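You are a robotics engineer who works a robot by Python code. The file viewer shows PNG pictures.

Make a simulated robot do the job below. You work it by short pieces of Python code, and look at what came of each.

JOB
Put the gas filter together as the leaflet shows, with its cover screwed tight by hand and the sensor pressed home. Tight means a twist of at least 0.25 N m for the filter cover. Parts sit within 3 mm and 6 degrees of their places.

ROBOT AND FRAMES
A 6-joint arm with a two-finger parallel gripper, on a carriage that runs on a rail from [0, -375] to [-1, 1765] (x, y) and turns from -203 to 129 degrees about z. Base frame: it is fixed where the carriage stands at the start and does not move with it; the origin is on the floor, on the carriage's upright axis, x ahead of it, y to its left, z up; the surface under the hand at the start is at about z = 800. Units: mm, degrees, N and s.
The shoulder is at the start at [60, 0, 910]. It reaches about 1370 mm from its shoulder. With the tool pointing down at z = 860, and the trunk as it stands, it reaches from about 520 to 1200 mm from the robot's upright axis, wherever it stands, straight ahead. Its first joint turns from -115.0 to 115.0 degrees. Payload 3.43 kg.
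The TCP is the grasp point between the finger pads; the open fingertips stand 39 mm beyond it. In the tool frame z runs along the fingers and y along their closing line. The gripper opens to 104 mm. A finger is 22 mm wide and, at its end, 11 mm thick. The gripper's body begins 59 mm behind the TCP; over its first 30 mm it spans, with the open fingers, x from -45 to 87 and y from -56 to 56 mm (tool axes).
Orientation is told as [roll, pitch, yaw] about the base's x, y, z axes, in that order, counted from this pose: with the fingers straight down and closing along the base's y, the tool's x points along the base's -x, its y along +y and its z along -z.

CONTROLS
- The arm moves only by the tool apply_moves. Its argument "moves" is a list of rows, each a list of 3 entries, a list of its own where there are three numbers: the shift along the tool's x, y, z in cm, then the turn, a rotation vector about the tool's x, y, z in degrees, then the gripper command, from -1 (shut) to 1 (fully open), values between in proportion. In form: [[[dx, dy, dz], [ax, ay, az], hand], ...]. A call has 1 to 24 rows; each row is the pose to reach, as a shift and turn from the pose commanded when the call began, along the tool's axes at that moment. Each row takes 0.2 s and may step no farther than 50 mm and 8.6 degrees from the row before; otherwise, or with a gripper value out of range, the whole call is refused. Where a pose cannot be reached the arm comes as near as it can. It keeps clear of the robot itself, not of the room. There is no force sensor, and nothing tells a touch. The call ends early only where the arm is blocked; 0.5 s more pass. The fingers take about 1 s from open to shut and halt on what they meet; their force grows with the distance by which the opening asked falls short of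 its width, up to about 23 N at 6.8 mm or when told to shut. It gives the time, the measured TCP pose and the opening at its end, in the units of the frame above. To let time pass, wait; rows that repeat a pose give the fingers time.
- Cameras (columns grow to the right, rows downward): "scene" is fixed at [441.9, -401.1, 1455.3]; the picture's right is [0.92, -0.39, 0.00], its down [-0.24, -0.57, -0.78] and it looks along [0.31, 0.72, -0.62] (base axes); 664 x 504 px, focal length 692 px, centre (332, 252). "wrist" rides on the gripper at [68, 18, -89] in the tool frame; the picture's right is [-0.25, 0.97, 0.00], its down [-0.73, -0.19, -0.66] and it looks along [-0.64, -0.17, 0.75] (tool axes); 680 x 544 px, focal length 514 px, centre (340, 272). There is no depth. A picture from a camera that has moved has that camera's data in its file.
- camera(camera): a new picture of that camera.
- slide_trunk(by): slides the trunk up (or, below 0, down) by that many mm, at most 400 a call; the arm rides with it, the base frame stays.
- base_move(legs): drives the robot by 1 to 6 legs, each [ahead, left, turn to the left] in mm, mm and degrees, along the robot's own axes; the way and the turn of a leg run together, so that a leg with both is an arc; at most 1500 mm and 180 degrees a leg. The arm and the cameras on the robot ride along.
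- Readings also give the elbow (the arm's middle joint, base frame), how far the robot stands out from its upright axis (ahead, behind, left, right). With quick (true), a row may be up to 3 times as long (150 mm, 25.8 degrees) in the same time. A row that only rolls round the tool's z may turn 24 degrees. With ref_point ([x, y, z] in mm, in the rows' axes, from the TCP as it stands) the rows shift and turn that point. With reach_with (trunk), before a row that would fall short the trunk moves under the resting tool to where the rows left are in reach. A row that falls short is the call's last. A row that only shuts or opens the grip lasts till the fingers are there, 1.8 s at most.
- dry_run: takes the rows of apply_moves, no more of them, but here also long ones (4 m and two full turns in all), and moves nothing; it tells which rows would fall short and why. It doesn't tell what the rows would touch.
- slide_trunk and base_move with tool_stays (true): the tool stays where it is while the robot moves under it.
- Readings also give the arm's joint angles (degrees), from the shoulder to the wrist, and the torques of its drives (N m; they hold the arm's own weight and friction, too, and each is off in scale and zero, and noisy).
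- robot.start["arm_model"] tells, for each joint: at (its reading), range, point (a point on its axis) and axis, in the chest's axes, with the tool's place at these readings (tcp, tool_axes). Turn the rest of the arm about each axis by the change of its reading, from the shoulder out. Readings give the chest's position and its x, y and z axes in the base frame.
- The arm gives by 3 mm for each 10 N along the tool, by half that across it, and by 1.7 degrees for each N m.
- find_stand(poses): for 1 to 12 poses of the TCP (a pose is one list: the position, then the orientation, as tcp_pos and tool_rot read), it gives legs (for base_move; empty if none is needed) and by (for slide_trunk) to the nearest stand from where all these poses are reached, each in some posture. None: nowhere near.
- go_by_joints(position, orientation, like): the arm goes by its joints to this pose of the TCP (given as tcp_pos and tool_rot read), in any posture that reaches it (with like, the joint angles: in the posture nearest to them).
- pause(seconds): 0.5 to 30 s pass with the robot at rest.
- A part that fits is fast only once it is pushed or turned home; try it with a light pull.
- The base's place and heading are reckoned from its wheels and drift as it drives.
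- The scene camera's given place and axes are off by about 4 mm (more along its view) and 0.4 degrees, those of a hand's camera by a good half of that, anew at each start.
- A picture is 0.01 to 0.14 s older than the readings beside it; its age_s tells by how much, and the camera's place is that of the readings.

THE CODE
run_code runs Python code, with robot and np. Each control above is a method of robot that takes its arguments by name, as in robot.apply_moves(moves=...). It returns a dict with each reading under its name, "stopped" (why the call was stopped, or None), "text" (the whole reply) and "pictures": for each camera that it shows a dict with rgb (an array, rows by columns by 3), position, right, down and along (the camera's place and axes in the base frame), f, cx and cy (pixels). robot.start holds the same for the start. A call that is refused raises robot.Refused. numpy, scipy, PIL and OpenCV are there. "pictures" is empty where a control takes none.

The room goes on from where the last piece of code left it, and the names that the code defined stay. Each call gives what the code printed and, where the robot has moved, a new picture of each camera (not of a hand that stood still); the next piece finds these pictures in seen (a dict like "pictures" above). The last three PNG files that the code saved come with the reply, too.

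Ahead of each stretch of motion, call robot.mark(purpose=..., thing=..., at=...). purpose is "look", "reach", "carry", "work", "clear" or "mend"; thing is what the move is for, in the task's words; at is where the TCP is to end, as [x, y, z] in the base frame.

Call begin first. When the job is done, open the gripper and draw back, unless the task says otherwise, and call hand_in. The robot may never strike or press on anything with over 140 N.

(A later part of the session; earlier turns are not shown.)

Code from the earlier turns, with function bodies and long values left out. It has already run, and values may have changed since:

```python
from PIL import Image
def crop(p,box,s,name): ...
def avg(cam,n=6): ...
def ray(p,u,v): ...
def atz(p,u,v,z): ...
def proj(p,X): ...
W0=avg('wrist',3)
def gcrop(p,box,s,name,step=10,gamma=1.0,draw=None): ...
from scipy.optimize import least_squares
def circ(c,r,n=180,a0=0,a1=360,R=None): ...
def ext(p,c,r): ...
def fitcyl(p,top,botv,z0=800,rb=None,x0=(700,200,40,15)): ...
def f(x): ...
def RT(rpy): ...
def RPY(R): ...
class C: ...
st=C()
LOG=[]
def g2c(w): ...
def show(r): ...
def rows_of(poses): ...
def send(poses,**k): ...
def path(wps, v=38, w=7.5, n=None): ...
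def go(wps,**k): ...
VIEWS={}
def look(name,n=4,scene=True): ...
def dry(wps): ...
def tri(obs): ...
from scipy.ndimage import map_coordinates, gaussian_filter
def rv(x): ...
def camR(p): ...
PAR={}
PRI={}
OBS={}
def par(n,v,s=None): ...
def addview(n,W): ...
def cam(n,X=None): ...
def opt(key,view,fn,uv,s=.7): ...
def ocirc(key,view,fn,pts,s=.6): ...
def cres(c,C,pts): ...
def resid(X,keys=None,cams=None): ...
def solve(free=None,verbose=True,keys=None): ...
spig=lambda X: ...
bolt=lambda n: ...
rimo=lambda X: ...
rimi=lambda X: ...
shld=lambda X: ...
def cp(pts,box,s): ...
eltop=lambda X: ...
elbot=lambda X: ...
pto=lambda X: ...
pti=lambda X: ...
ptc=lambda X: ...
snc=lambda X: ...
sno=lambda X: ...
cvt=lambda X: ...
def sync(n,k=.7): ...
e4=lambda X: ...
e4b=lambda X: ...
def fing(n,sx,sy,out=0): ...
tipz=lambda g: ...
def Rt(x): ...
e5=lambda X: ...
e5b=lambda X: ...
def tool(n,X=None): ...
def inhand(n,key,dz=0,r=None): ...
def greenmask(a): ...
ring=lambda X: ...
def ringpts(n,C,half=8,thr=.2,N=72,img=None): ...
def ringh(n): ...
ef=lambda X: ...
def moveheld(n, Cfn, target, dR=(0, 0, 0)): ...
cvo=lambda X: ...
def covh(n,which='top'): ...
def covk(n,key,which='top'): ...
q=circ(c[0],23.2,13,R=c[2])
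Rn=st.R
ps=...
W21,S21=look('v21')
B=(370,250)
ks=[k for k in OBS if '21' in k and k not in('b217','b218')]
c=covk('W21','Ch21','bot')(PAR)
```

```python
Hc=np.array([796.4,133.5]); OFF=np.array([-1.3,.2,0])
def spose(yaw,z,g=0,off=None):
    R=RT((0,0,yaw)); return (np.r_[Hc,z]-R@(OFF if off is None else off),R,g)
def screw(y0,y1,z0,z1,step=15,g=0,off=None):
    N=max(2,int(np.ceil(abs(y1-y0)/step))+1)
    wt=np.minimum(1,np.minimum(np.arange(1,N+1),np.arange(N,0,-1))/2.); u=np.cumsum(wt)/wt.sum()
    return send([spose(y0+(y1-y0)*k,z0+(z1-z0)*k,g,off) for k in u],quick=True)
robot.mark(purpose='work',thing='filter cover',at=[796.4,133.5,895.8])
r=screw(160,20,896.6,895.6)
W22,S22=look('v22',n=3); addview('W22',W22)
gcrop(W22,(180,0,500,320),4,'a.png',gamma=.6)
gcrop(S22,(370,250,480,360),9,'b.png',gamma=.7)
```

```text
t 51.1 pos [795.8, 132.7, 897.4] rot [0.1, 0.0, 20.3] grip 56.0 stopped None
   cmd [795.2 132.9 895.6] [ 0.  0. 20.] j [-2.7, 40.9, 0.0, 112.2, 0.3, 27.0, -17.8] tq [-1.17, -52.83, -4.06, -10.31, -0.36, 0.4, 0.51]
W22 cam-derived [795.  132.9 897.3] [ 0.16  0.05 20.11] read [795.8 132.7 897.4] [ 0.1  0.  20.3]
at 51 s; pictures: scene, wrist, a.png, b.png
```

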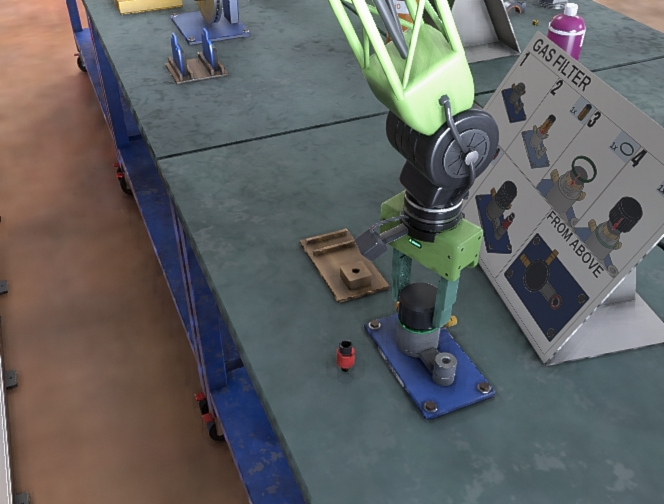

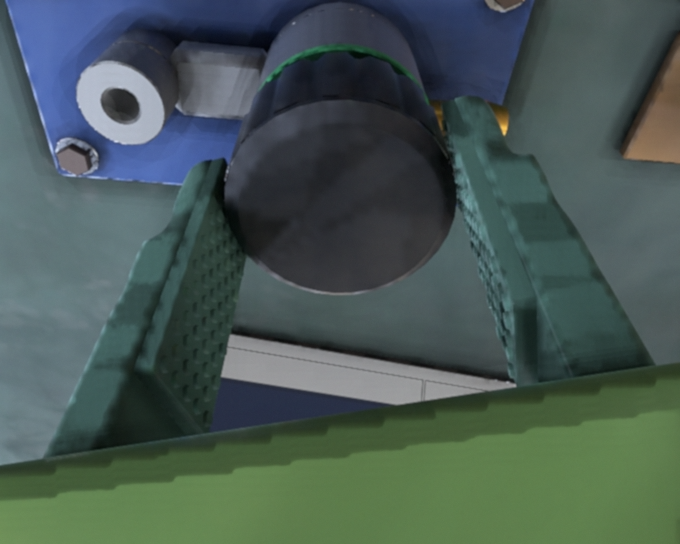

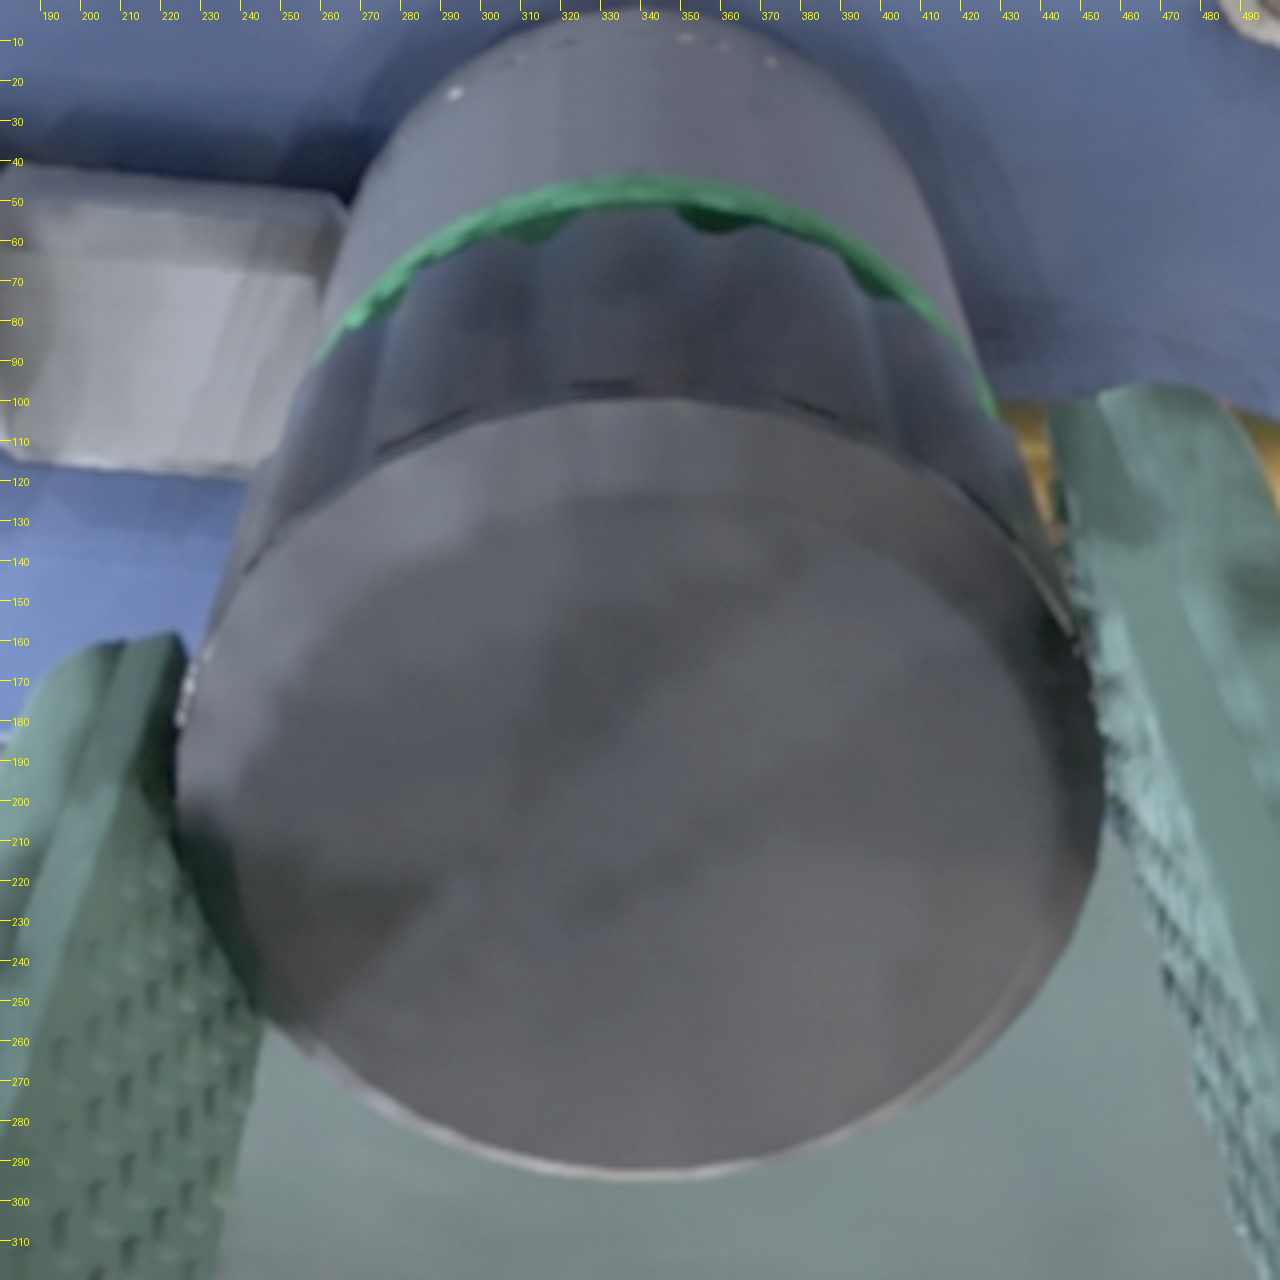

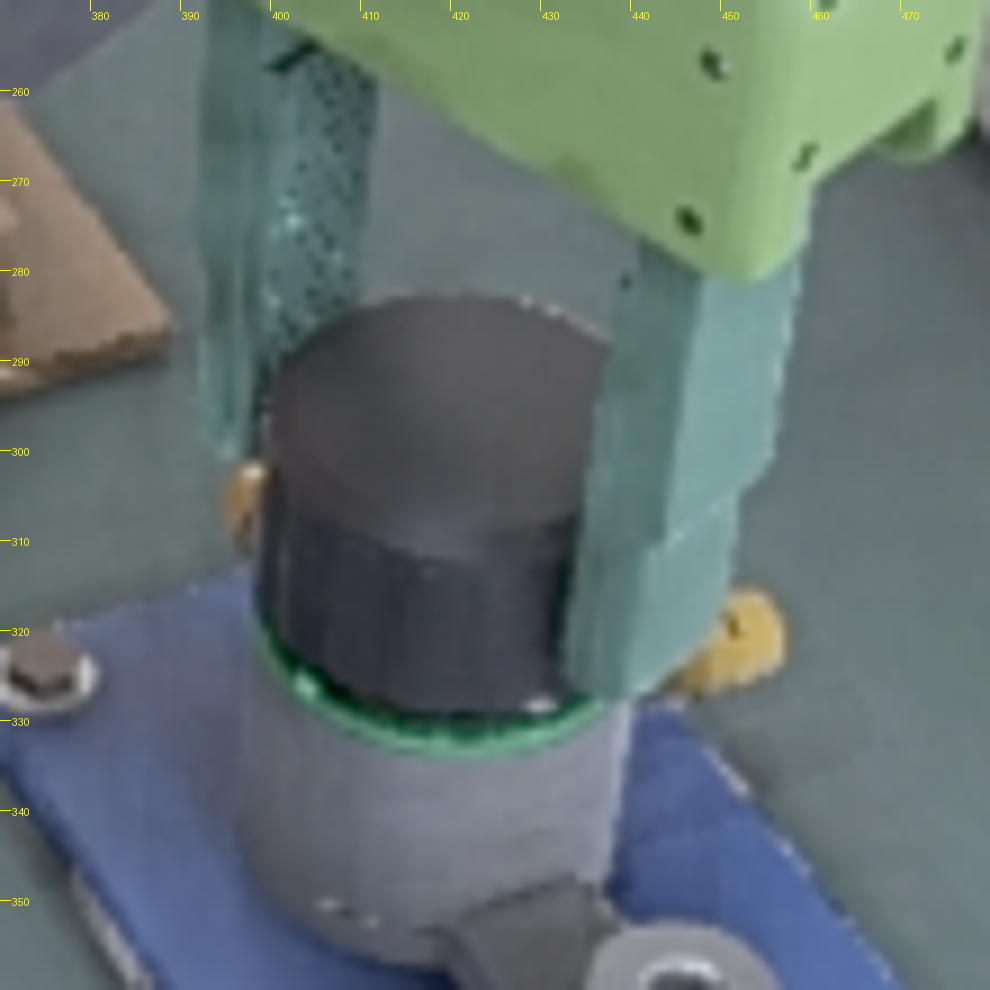

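```python
robot.mark(purpose='work',thing='filter cover',at=[796.4,133.5,894.5])
Hc=np.array([796.5,133.7])
r=screw(20,-165,895.6,894.6)
W23,S23=look('v23',n=3); addview('W23',W23)
gcrop(W23,(180,0,500,320),4,'a.png',gamma=.6)
gcrop(S23,(370,250,480,360),9,'b.png',gamma=.7)
```

```text
t 54.2 pos [796.8, 134.7, 897.8] rot [0.0, 0.1, -165.0] grip 56.0 stopped None
   cmd [797.7 134.2 894.6] [   0.    0. -165.] j [-2.7, 41.1, 0.0, 112.0, 0.0, 26.9, 167.8] tq [-4.0, -51.82, -3.65, -9.55, -0.17, -0.35, 0.54]
W23 cam-derived [795.3 134.4 896.2] [-4.0000e-02 -8.0000e-02 -1.6516e+02] read [796.8 134.7 897.8] [ 0.00e+00  1.00e-01 -1.65e+02]
at 54 s; pictures: scene, wrist, a.png, b.png
```

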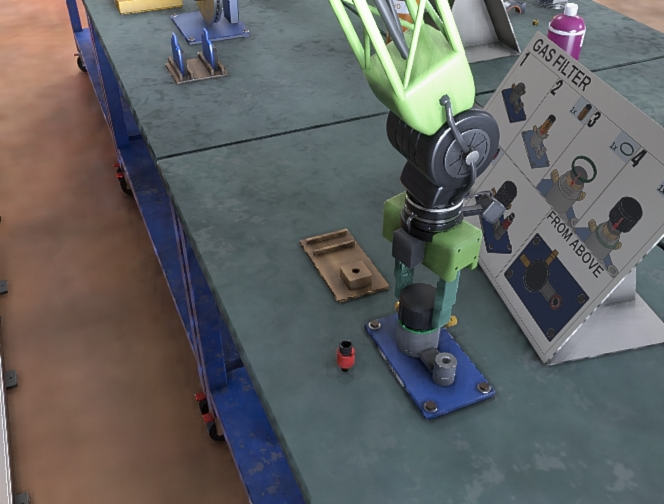

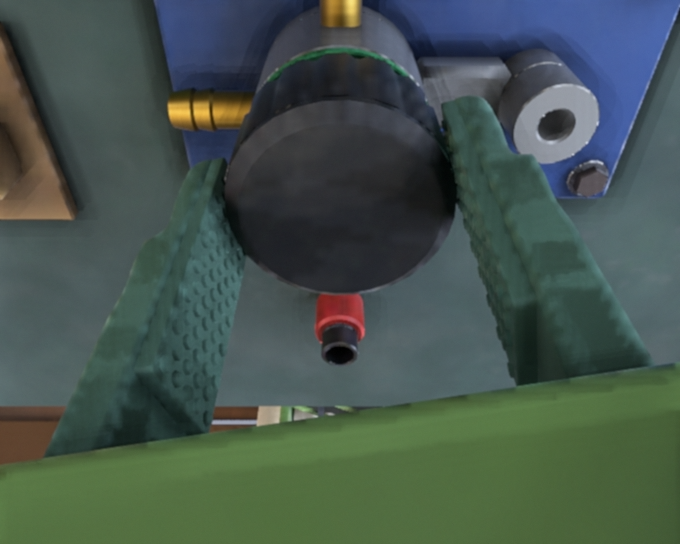

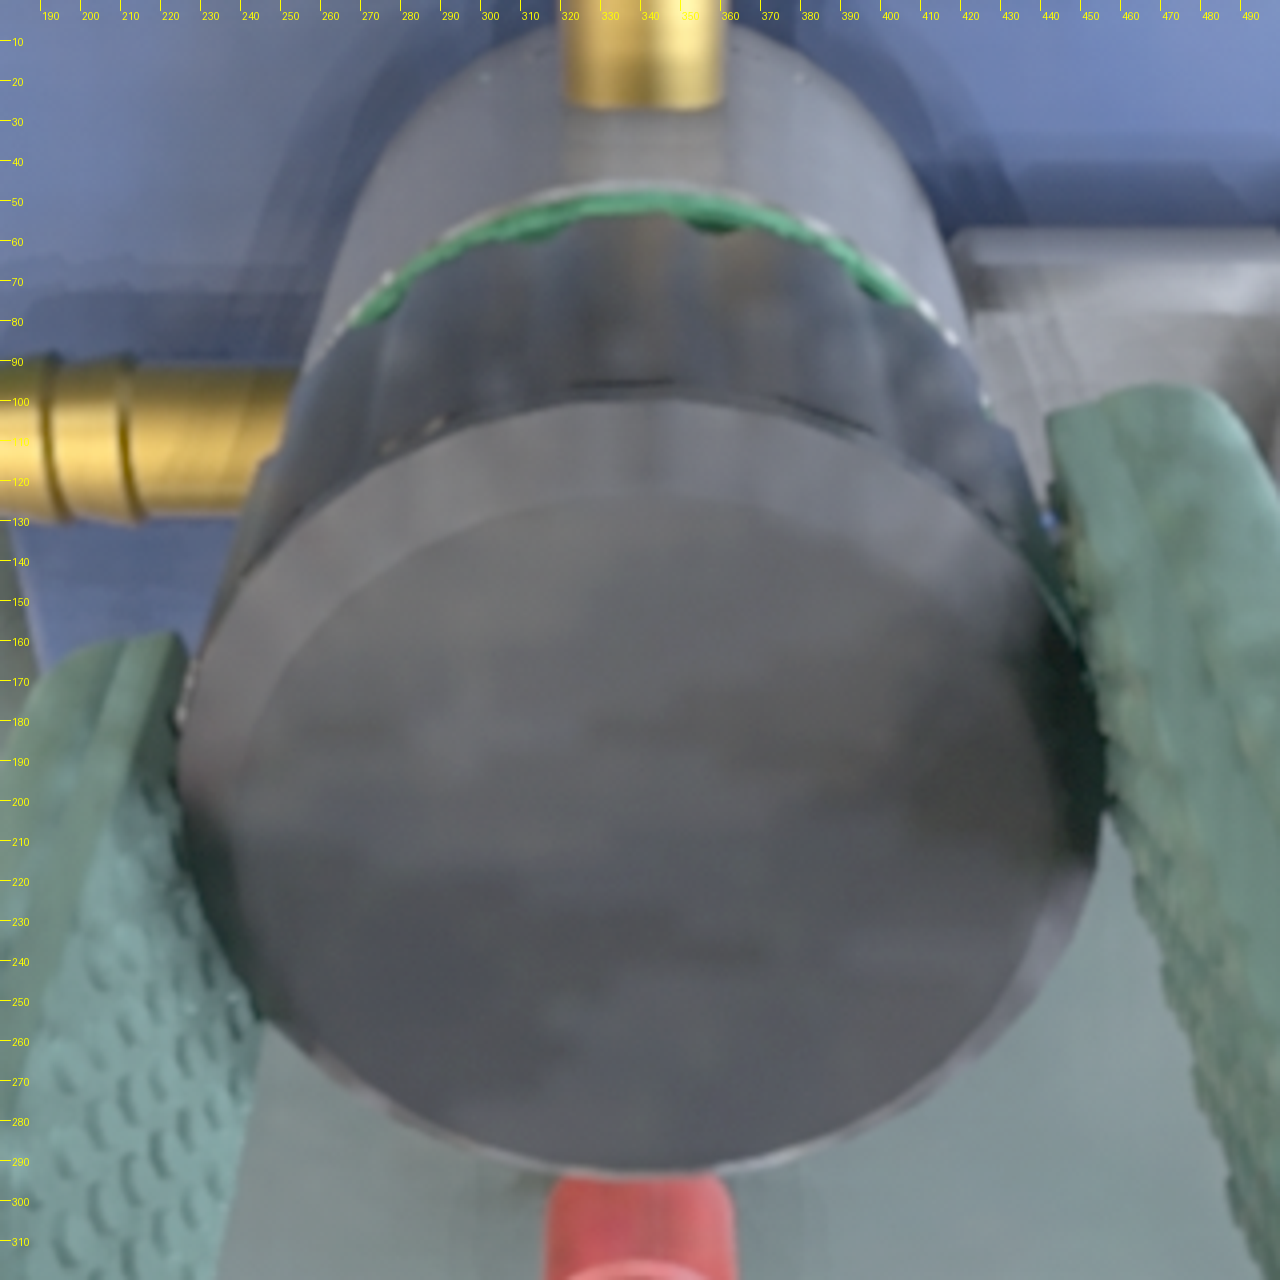

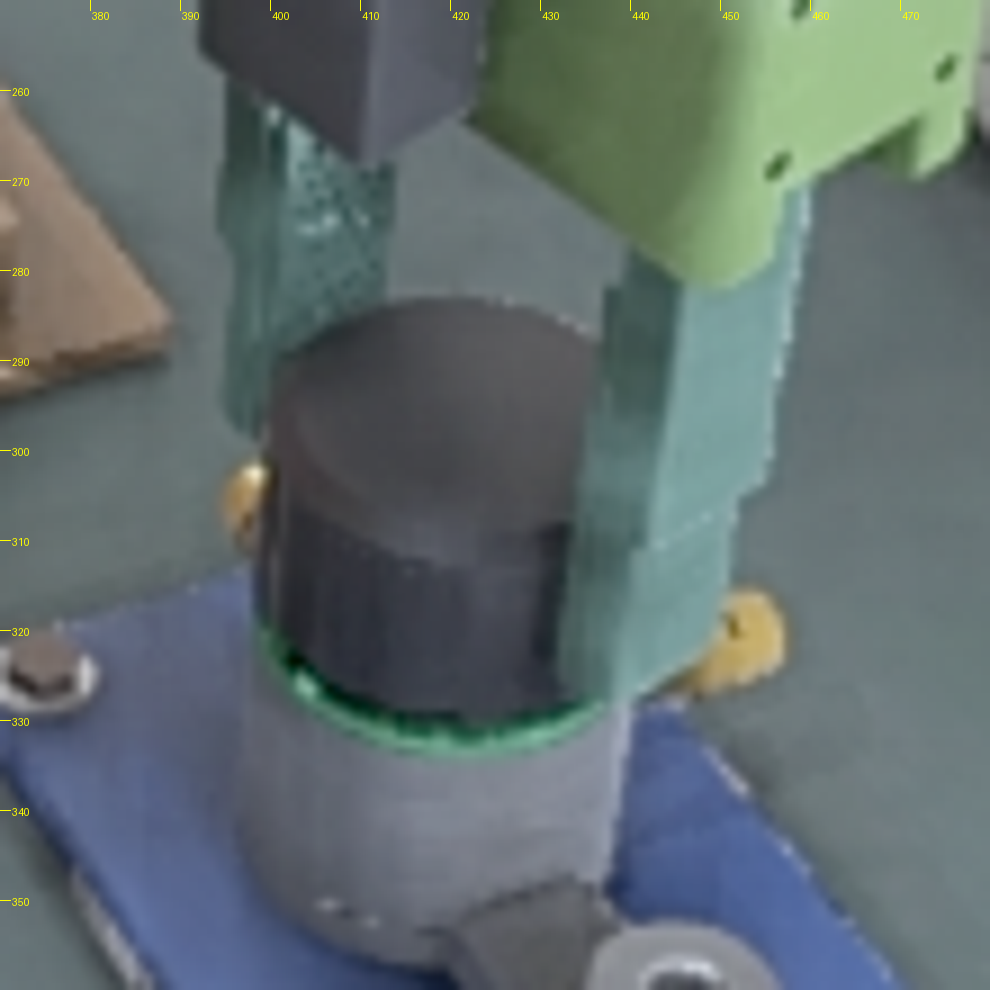

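```python
def edgepts(img,c,C,a0,a1,N=25,half=2.5,sig=.5):
    a=gaussian_filter(img.astype(float),(sig,sig,0)); R=C[2] if len(C)>2 else None
    q=proj(c,circ(C[0],C[1],N,a0,a1,R)); T=np.gradient(q,axis=0); T/=np.linalg.norm(T,axis=1)[:,None]; Nn=np.c_[T[:,1],-T[:,0]]
    s=np.arange(-half-.5,half+.51,.1); out=[]
    for k in range(N):
        P=q[k]+np.outer(s,Nn[k]); v=np.stack([map_coordinates(a[...,j],[P[:,1]-.5,P[:,0]-.5],order=3) for j in range(3)],1) if False else np.stack([map_coordinates(a[...,j],[P[:,1]-.5,P[:,0]-.5],order=1) for j in range(3)],1)
        g=np.linalg.norm(v[10:]-v[:-10],axis=1); sm=s[5:-5]; i=g.argmax(); w=np.clip(g-.7*g[i],0,None)*(abs(sm-sm[i])<1.2)
        out.append(q[k]+Nn[k]*(w@sm/w.sum()))
    return np.array(out)
cS=cam('S')
def covz(S,a0=35,a1=100):
    z=888.
    for it in range(3):
        p=edgepts(S['rgb'],cS,(np.r_[PAR['H'],z],PAR['Cv'][3]),a0,a1)
        z=least_squares(lambda x:cres(cS,(np.r_[PAR['H'],x[0]],PAR['Cv'][3]),p),[z],loss='soft_l1',f_scale=.2).x[0]
    return round(z,2)
print([covz(S) for S in (S22,S23)],[covz(S,75,95) for S in (S21,S22,S23)])
ims=[S['rgb'][275:340,392:450] for S in (S21,S22,S23)]
Image.fromarray((255*(np.hstack(ims)/255.)**.7).astype(np.uint8)).resize((58*3*8,65*8),Image.BICUBIC).save('a.png')
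# leaflet's finished picture
gcrop(W0,(470,0,660,80),7,'b.png',gamma=.7)
Image.open('b.png').rotate(180).save('b.png')
print([ (l['t'],l['joint angles'],l['joint torques'][-1]) for l in LOG[-5:]])
```

```text
[np.float64(888.08), np.float64(887.61)] [np.float64(890.87), np.float64(888.29), np.float64(887.86)]
[(45.4, [-2.8, 40.5, 0.0, 112.0, -0.3, 27.7, -157.0], 0.74), (47.0, [-2.7, 41.0, 0.0, 111.8, -0.5, 27.2, -156.7], 0.74), (48.5, [-2.8, 40.9, 0.0, 112.1, -0.7, 26.7, -156.5], 0.62), (51.1, [-2.7, 40.9, 0.0, 112.2, 0.3, 27.0, -17.8], 0.51), (54.2, [-2.7, 41.1, 0.0, 112.0, 0.0, 26.9, 167.8], 0.54)]
at 54 s; pictures: a.png, b.png
```

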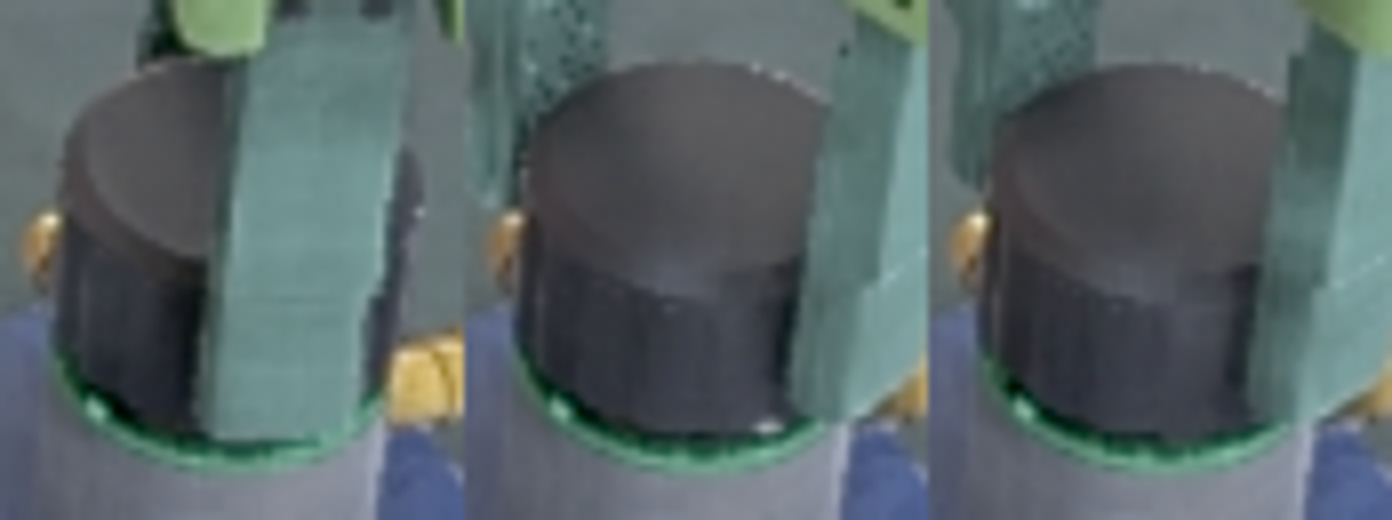

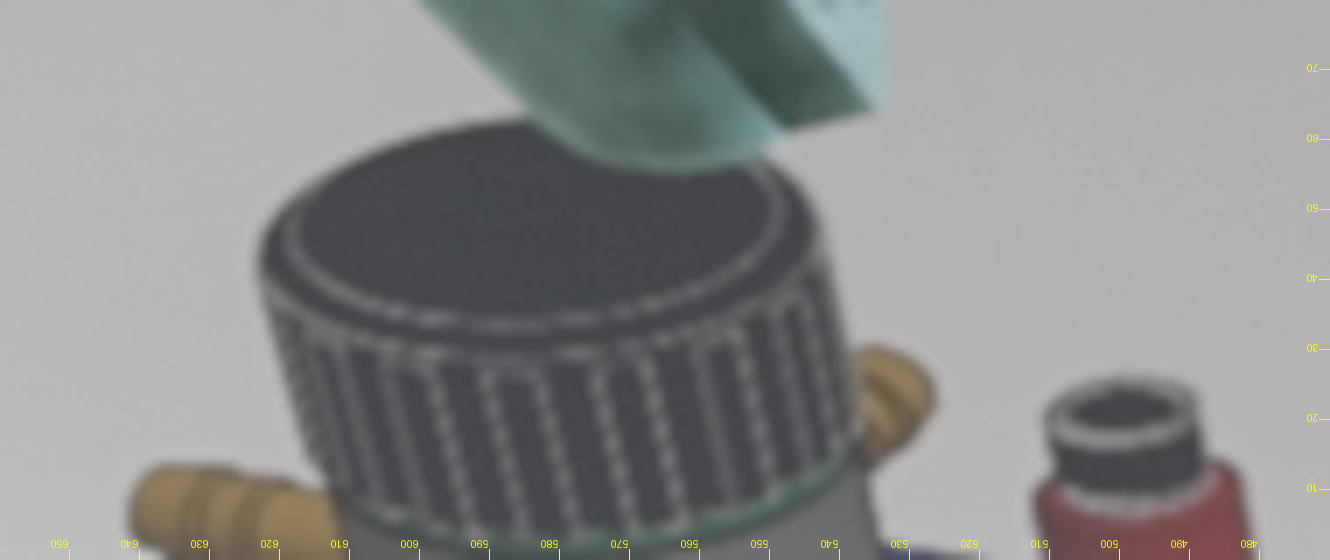

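```python
robot.mark(purpose='work',thing='filter cover',at=[797.3,134.2,900])
r=send([spose(-165,897.5),spose(-165,900.3)])
W24,S24=look('v24',n=4); addview('W24',W24)
print([covz(S) for S in (S23,S24)])
```

```text
t 54.7 pos [796.8, 134.7, 897.8] rot [0.0, 0.1, -165.0] grip 56.0 stopped None
   cmd [797.7 134.2 900.3] [   0.    0. -165.] j [-2.8, 41.0, 0.0, 112.1, 0.0, 26.9, 167.8] tq [-3.93, -64.15, -4.29, -14.58, 0.01, -0.32, 0.75]
W24 cam-derived [795.3 134.4 896.2] [-4.0000e-02 -9.0000e-02 -1.6517e+02] read [796.8 134.7 897.8] [ 0.00e+00  1.00e-01 -1.65e+02]
[np.float64(887.61), np.float64(887.6)]
at 55 s; pictures: scene, wrist
```

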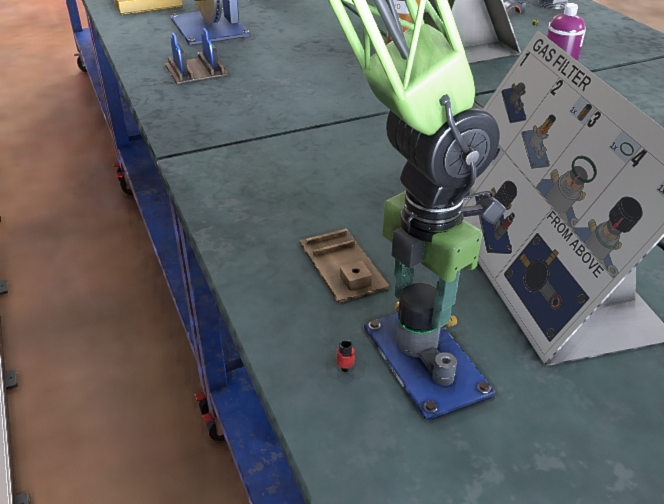

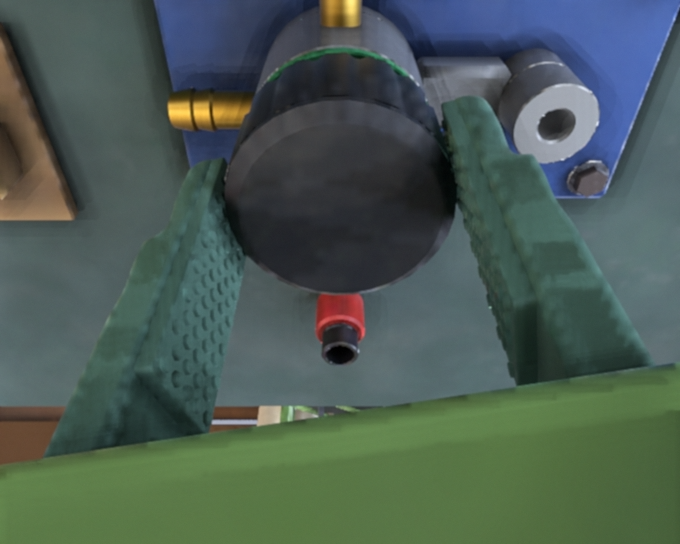

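```python
Z=np.zeros(3)
def regrip(yend,ystart,z,zn):
    p,R,_=spose(yend,z,0,OFFc)
    send([(p,R,0),(p,R,68)])
    N=int(np.ceil((ystart-yend)/22))+1
    wt=np.minimum(1,np.minimum(np.arange(1,N+1),np.arange(N,0,-1))/2.); u=np.cumsum(wt)/wt.sum()
    ps=[spose(yend+(ystart-yend)*k,z+(zn-z)*k,68 if k<.8 else 63,OFFc*(1-k)) for k in u]
    ps+=[(ps[-1][0],ps[-1][1],0)]
    return send(ps,quick=True)
OFFc=OFF.copy()
robot.mark(purpose='work',thing='filter cover',at=[796.5,133.7,896])
r=regrip(-165,163,897.3,896.5); OFFc=Z
r=screw(163,0,896.0,894.8,off=Z,step=18)
W25,S25=look('v25',n=4); addview('W25',W25); print(covz(S25,60,100),covz(S24,60,100))
gcrop(W25,(180,0,500,320),4,'a.png',gamma=.6)
gcrop(S25,(370,250,480,360),9,'b.png',gamma=.7)
```

```text
t 55.4 pos [796.9, 134.8, 898.2] rot [0.0, 0.1, -165.0] grip 67.9 stopped None
   cmd [797.7 134.2 897.3] [   0.    0. -165.] j [-2.8, 41.0, 0.0, 112.0, 0.0, 26.9, 167.8] tq [-4.43, -57.33, -4.65, -12.39, -0.02, -0.25, 0.7]
t 60.3 pos [796.5, 132.7, 896.2] rot [0.0, -0.1, 162.9] grip 55.0 stopped None
   cmd [796.5 133.7 896.5] [  0.   0. 163.] j [-2.7, 41.1, 0.0, 112.0, -0.1, 27.0, -160.0] tq [-4.34, -57.08, -4.23, -12.37, -0.14, -0.2, 0.64]
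t 62.9 pos [795.5, 133.7, 895.3] rot [0.0, 0.3, -0.1] grip 55.0 stopped None
   cmd [796.5 133.7 894.8] [0. 0. 0.] j [-2.7, 41.1, 0.0, 112.1, 0.1, 27.0, 2.8] tq [-2.01, -55.64, -4.18, -13.29, -0.18, -1.2, 0.65]
W25 cam-derived [795.2 132.3 896.2] [ 0.01  0.16 -0.22] read [795.5 133.7 895.3] [ 0.   0.3 -0.1]
887.23 887.71
at 63 s; pictures: scene, wrist, a.png, b.png
```

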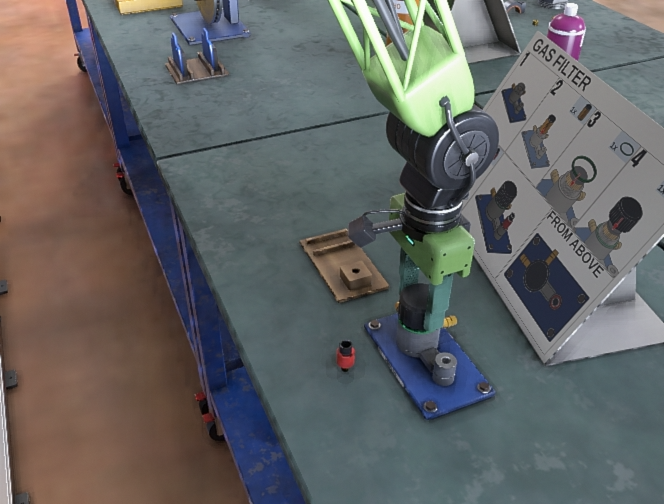

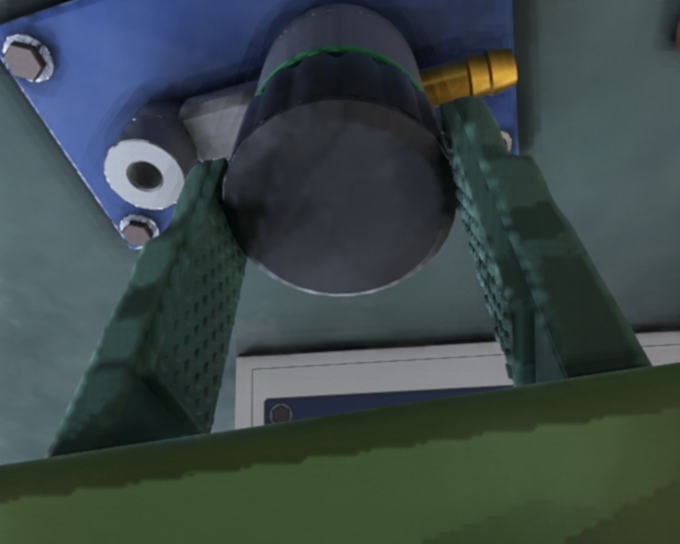

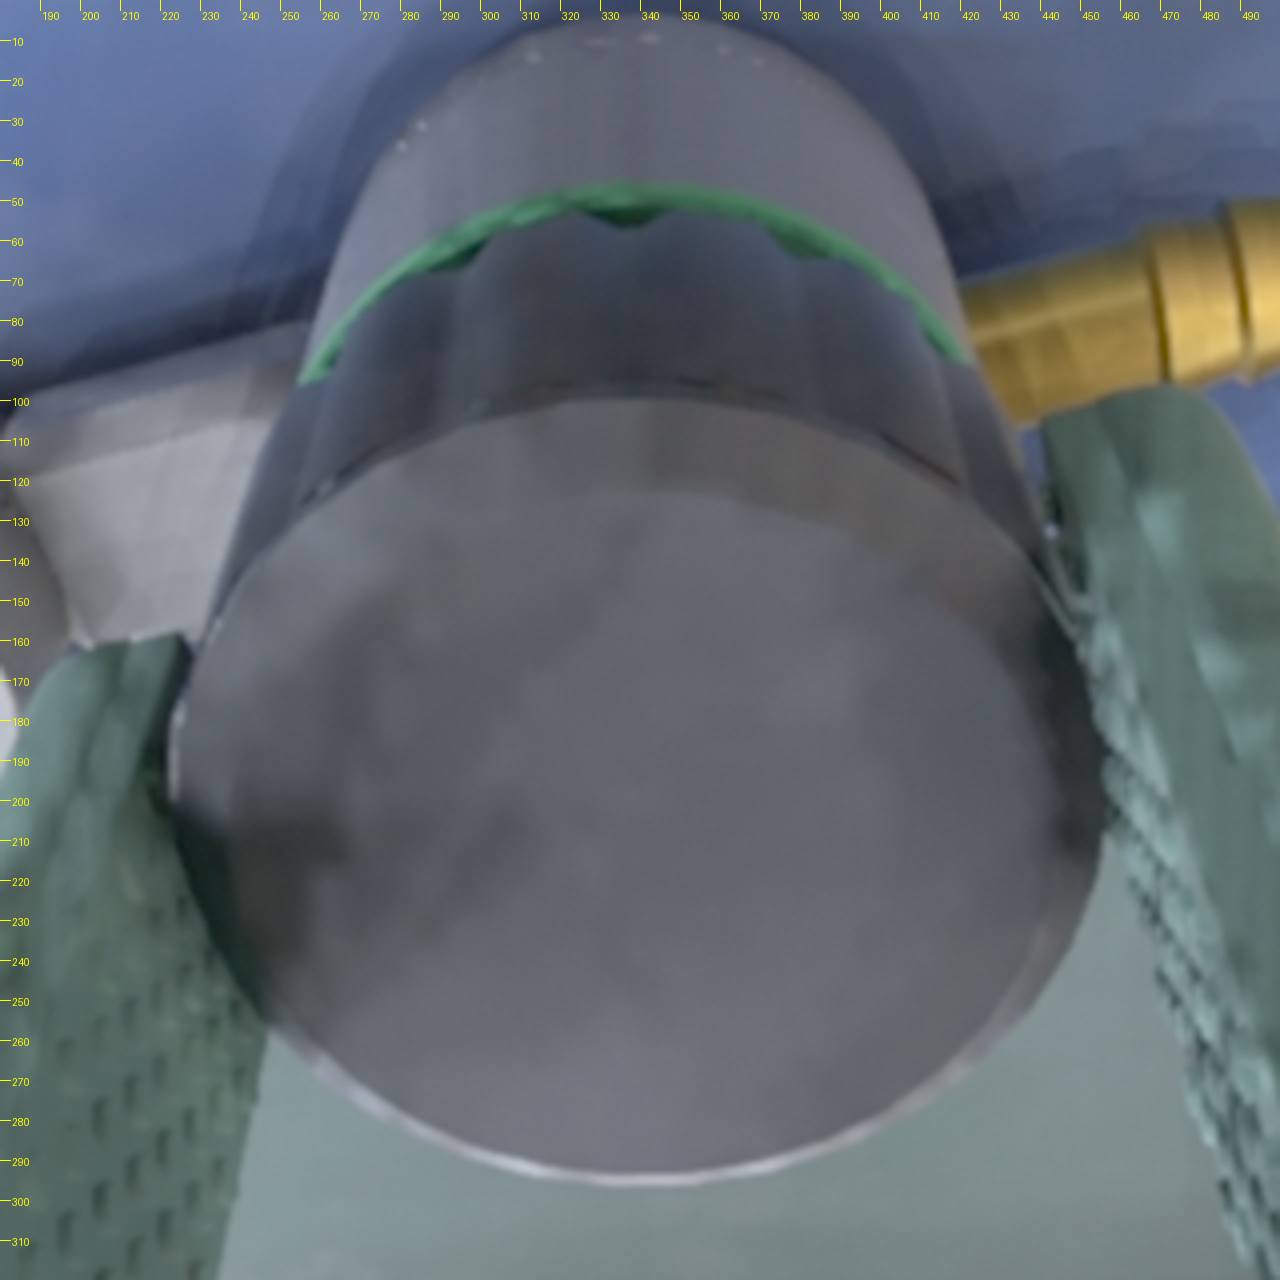

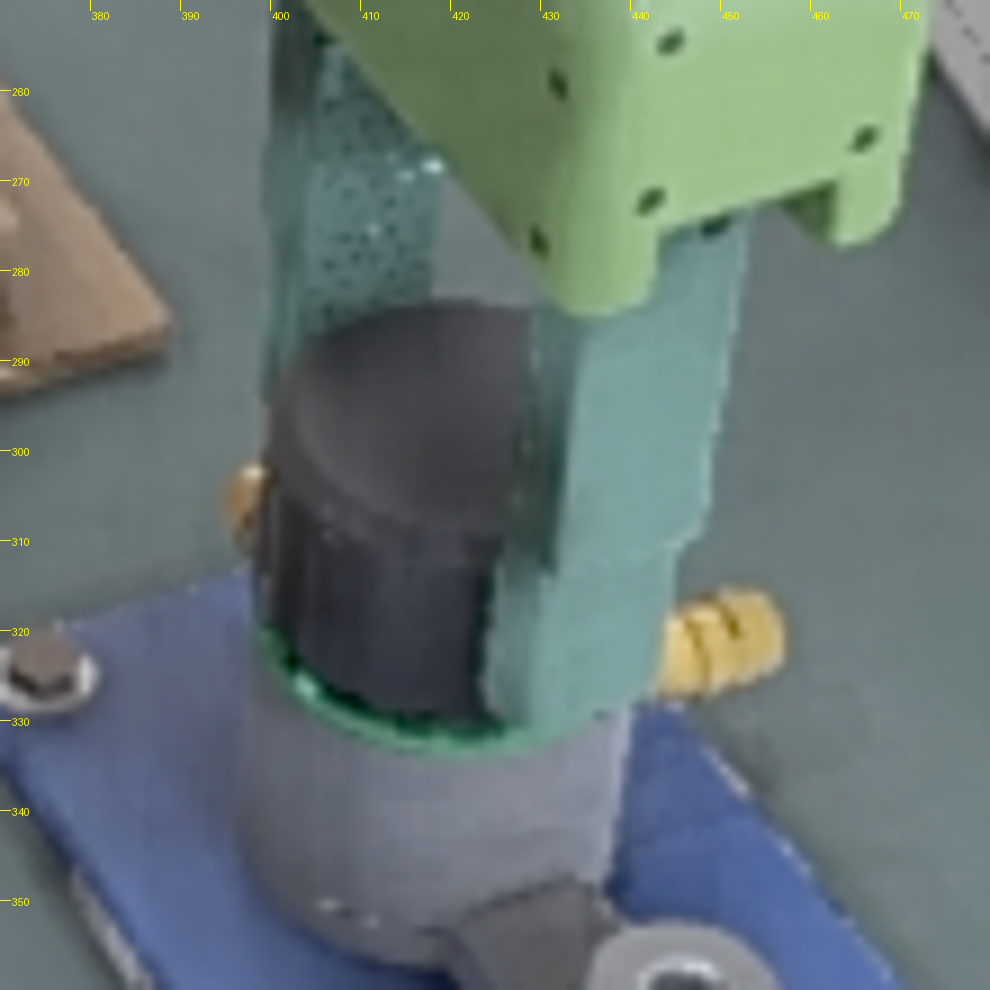

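```python
Hc=np.array([796.3,133.5])
def status(name):
    w,s=look(name,n=4); z=covz(s,55,95); l=st.last
    print('==',name,'cover top',z,'tq7',l['joint torques'][-1],'yaw lag',round(l['tool_rot'][2]-RPY(st.R)[2],2),'grip',l['grip_width']); return z,l['joint torques'][-1]
robot.mark(purpose='work',thing='filter cover',at=[796.3,133.5,894])
r=screw(0,-167,894.8,894.5,off=Z,step=21)
z,tq=status('v26')
if tq<0.85 and not r['stopped']:
    zc=z+9.0
    r=regrip(-167,166,zc-.3,zc-.5)
    r=screw(166,-167,zc-1,zc-2,off=Z,step=21)
    z,tq=status('v27')
    gcrop(VIEWS['v27'][1],(370,250,480,360),9,'b.png',gamma=.7)
```

```text
t 65.2 pos [796.5, 133.5, 894.5] rot [0.0, 0.0, -167.1] grip 55.0 stopped None
   cmd [796.3 133.5 894.5] [   0.    0. -167.] j [-2.7, 41.1, 0.0, 112.2, 0.1, 26.5, 169.8] tq [-2.07, -55.94, -4.4, -8.63, -0.1, 1.32, 0.4]
== v26 cover top 886.11 tq7 0.4 yaw lag -0.1 grip 55.0
t 65.9 pos [796.1, 133.3, 894.3] rot [0.0, 0.0, -167.2] grip 68.1 stopped None
   cmd [796.3 133.5 894.8] [   0.    0. -167.] j [-2.7, 41.1, 0.0, 112.2, 0.1, 26.5, 169.9] tq [-4.48, -57.7, -3.87, -12.23, -0.16, -0.04, 0.68]
t 71.0 pos [795.5, 133.5, 892.8] rot [0.1, 0.1, 165.9] grip 55.5 stopped None
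   cmd [796.3 133.5 894.6] [  0.   0. 166.] j [-2.8, 41.3, 0.0, 112.1, -0.4, 26.6, -162.8] tq [-0.28, -57.13, -4.72, -10.21, -0.38, 0.26, 0.67]
t 75.4 pos [796.8, 132.9, 892.0] rot [0.0, -0.1, -167.3] grip 54.9 stopped None
   cmd [796.3 133.5 893.1] [   0.    0. -167.] j [-2.7, 41.4, 0.0, 112.1, 0.3, 26.6, 169.7] tq [-0.31, -57.63, -4.17, -11.09, -0.44, 0.3, 0.46]
== v27 cover top 884.58 tq7 0.46 yaw lag -0.3 grip 54.9
at 75 s; pictures: scene, wrist, b.png
```

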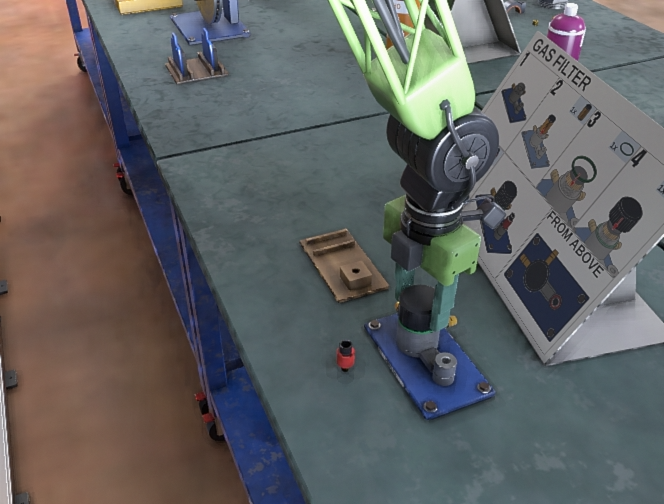

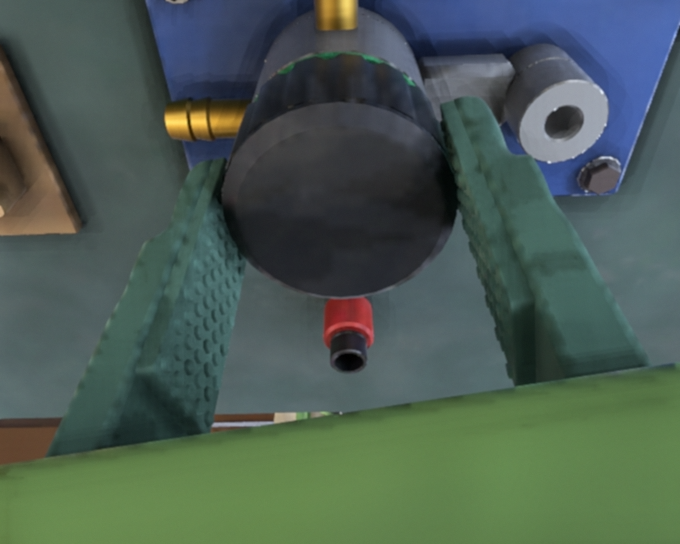

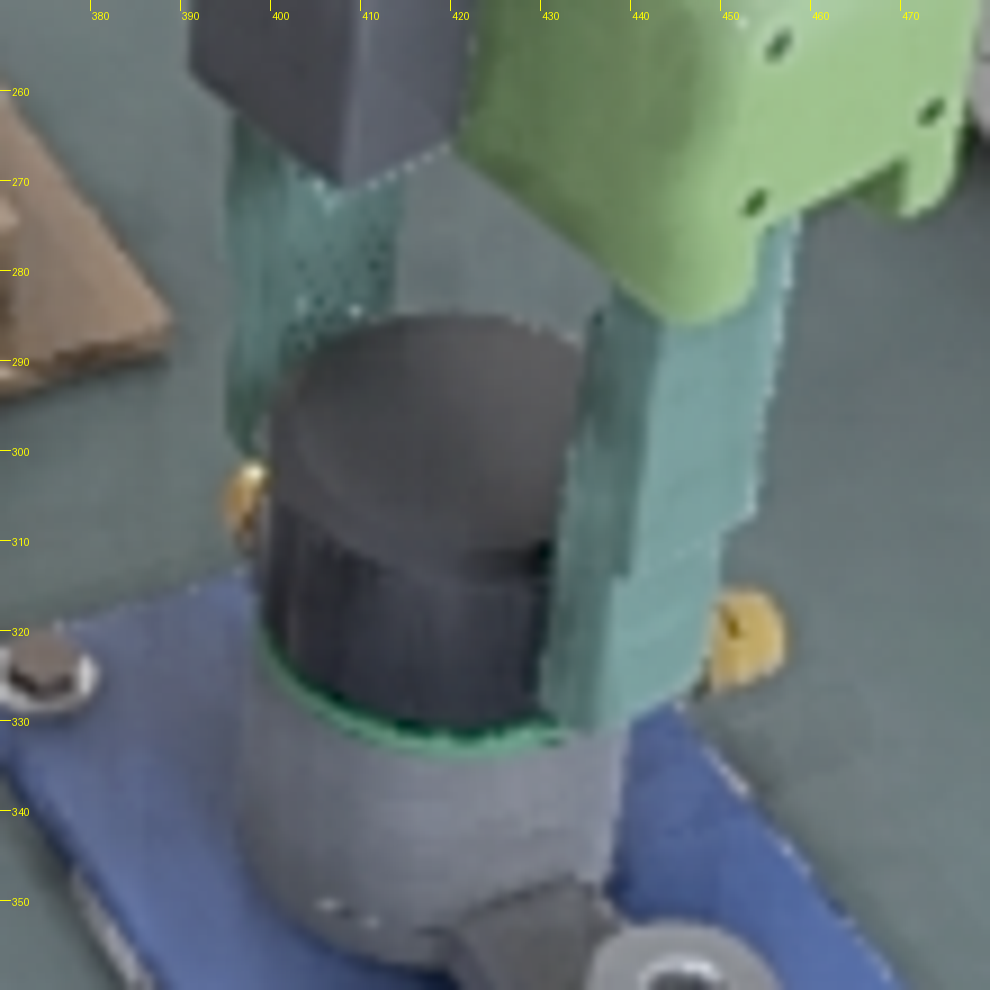

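```python
Hc=np.array([796.4,133.7])
robot.mark(purpose='work',thing='filter cover',at=[796.4,133.7,892])
zc=z+9.3
r=regrip(-167,166,zc-.5,zc)
r=screw(166,-167,zc-.5,zc-1.9,off=Z,step=21)
z,tq=status('v28')
gcrop(VIEWS['v28'][1],(370,250,480,360),9,'b.png',gamma=.7)
```

```text
t 76.2 pos [797.1, 132.6, 893.8] rot [-0.2, 0.0, -167.1] grip 67.4 stopped None
   cmd [796.4 133.7 893.4] [   0.    0. -167.] j [-2.7, 41.3, 0.0, 112.1, 0.3, 26.7, 169.4] tq [-4.84, -57.21, -4.12, -12.2, -0.21, -0.21, 0.61]
t 81.4 pos [796.0, 133.8, 893.8] rot [0.2, 0.1, 165.8] grip 55.2 stopped None
   cmd [796.4 133.7 893.9] [  0.   0. 166.] j [-2.8, 41.3, 0.0, 112.3, -0.5, 26.4, -162.7] tq [-4.28, -57.15, -3.88, -12.26, -0.03, -0.33, 0.78]
t 85.8 pos [795.7, 133.6, 892.2] rot [-0.1, -0.2, -167.2] grip 55.2 stopped None
   cmd [796.4 133.7 892. ] [   0.    0. -167.] j [-2.8, 41.4, 0.0, 112.1, -0.2, 26.6, 170.1] tq [-4.21, -55.71, -4.09, -11.27, 0.03, -0.51, 0.66]
== v28 cover top 883.07 tq7 0.66 yaw lag -0.2 grip 55.2
at 86 s; pictures: scene, wrist, b.png
```

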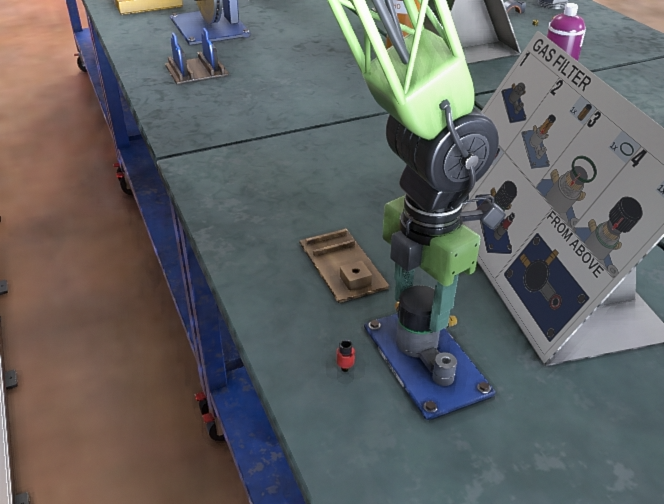

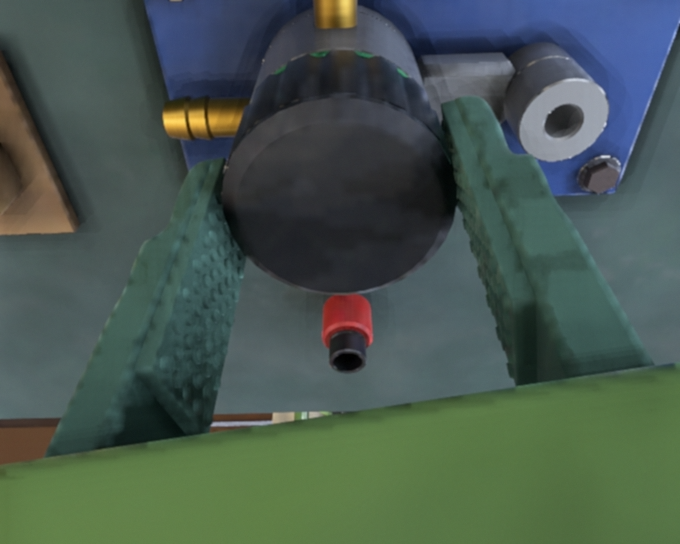

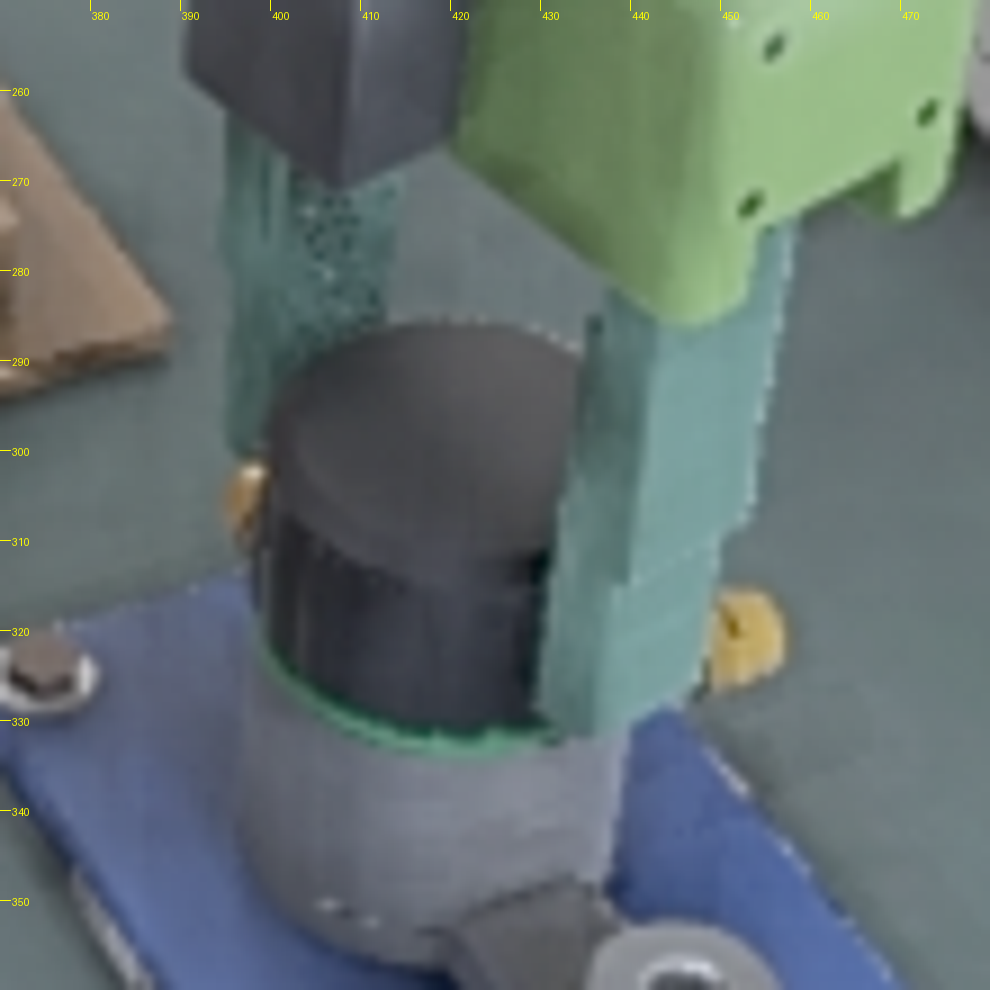

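```python
robot.mark(purpose='work',thing='filter cover',at=[796.4,133.7,891.5])
zc=z+9.3
r=regrip(-167,166,zc-.3,zc)
yaw=166; zz=zc-.3; t0=r['joint torques'][-1]
for k in range(5):
    y1=max(yaw-70,-167)
    r=screw(yaw,y1,zz,zz-.29,off=Z,step=14); yaw=y1; zz-=.29
    z,tq=status('v29_%d'%k)
    if r['stopped'] or 'short' in r['text'] or abs(tq-.68)>.33 or abs(r['tool_rot'][2]-yaw)>.6: break
print(r['text'])
W29,S29=VIEWS['v29_%d'%k]
gcrop(S29,(370,250,480,360),9,'b.png',gamma=.7)
```

```text
t 86.5 pos [795.7, 133.6, 892.1] rot [0.0, -0.2, -167.3] grip 67.9 stopped None
   cmd [796.4 133.7 892.1] [   0.    0. -167.] j [-2.8, 41.4, 0.0, 112.2, -0.2, 26.6, 170.2] tq [-4.63, -56.84, -4.22, -12.82, -0.03, -0.06, 0.58]
t 91.7 pos [796.0, 133.5, 891.9] rot [0.4, 0.0, 166.0] grip 56.0 stopped None
   cmd [796.4 133.7 892.4] [  0.   0. 166.] j [-2.8, 41.4, 0.0, 112.1, -0.8, 26.6, -162.5] tq [-0.84, -58.82, -4.1, -11.49, -0.57, -0.16, 0.74]
t 93.7 pos [796.4, 132.5, 890.1] rot [0.3, 0.1, 96.2] grip 56.0 stopped None
   cmd [796.4 133.7 891.8] [ 0.  0. 96.] j [-2.7, 41.4, 0.0, 112.1, 0.0, 26.8, -93.4] tq [-6.23, -59.73, -4.45, -10.33, 0.07, 0.72, 0.62]
== v29_0 cover top 882.75 tq7 0.62 yaw lag 0.2 grip 56.0
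t 95.3 pos [794.4, 132.9, 890.1] rot [0.1, 0.1, 26.6] grip 55.2 stopped None
   cmd [796.4 133.7 891.5] [ 0.  0. 26.] j [-2.7, 41.4, 0.0, 112.4, -0.1, 26.3, -23.7] tq [-4.0, -58.4, -4.15, -13.1, 0.16, 0.01, 0.86]
== v29_1 cover top 882.66 tq7 0.86 yaw lag 0.6 grip 55.2
t: 95.3
tcp_pos: [794.4, 132.9, 890.1]
tool_rot: [0.1, 0.1, 26.6]
grip_width: 55.2
joint angles: [-2.7, 41.4, 0.0, 112.4, -0.1, 26.3, -23.7]
joint torques: [-4.0, -58.4, -4.15, -13.1, 0.16, 0.01, 0.86]
elbow: [548.6, 119.4, 1497.9]
joints allow a turn about the tool's z of: [190.0, -150.0]
trunk travel left (down, up): [-625.0, 365.0]
robot x, y, heading: [-2.7, 98.6, -0.0]
stands out: [855.0, 309.0, 1897.0, 703.0]
chest position: [0.8, 98.1, 1010.3]
chest axes: [[1.0, 0.0001, -0.0001], [-0.0001, 1.0, 0.0], [0.0001, 0.0, 1.0]]
at 95 s; pictures: scene, wrist, b.png
```

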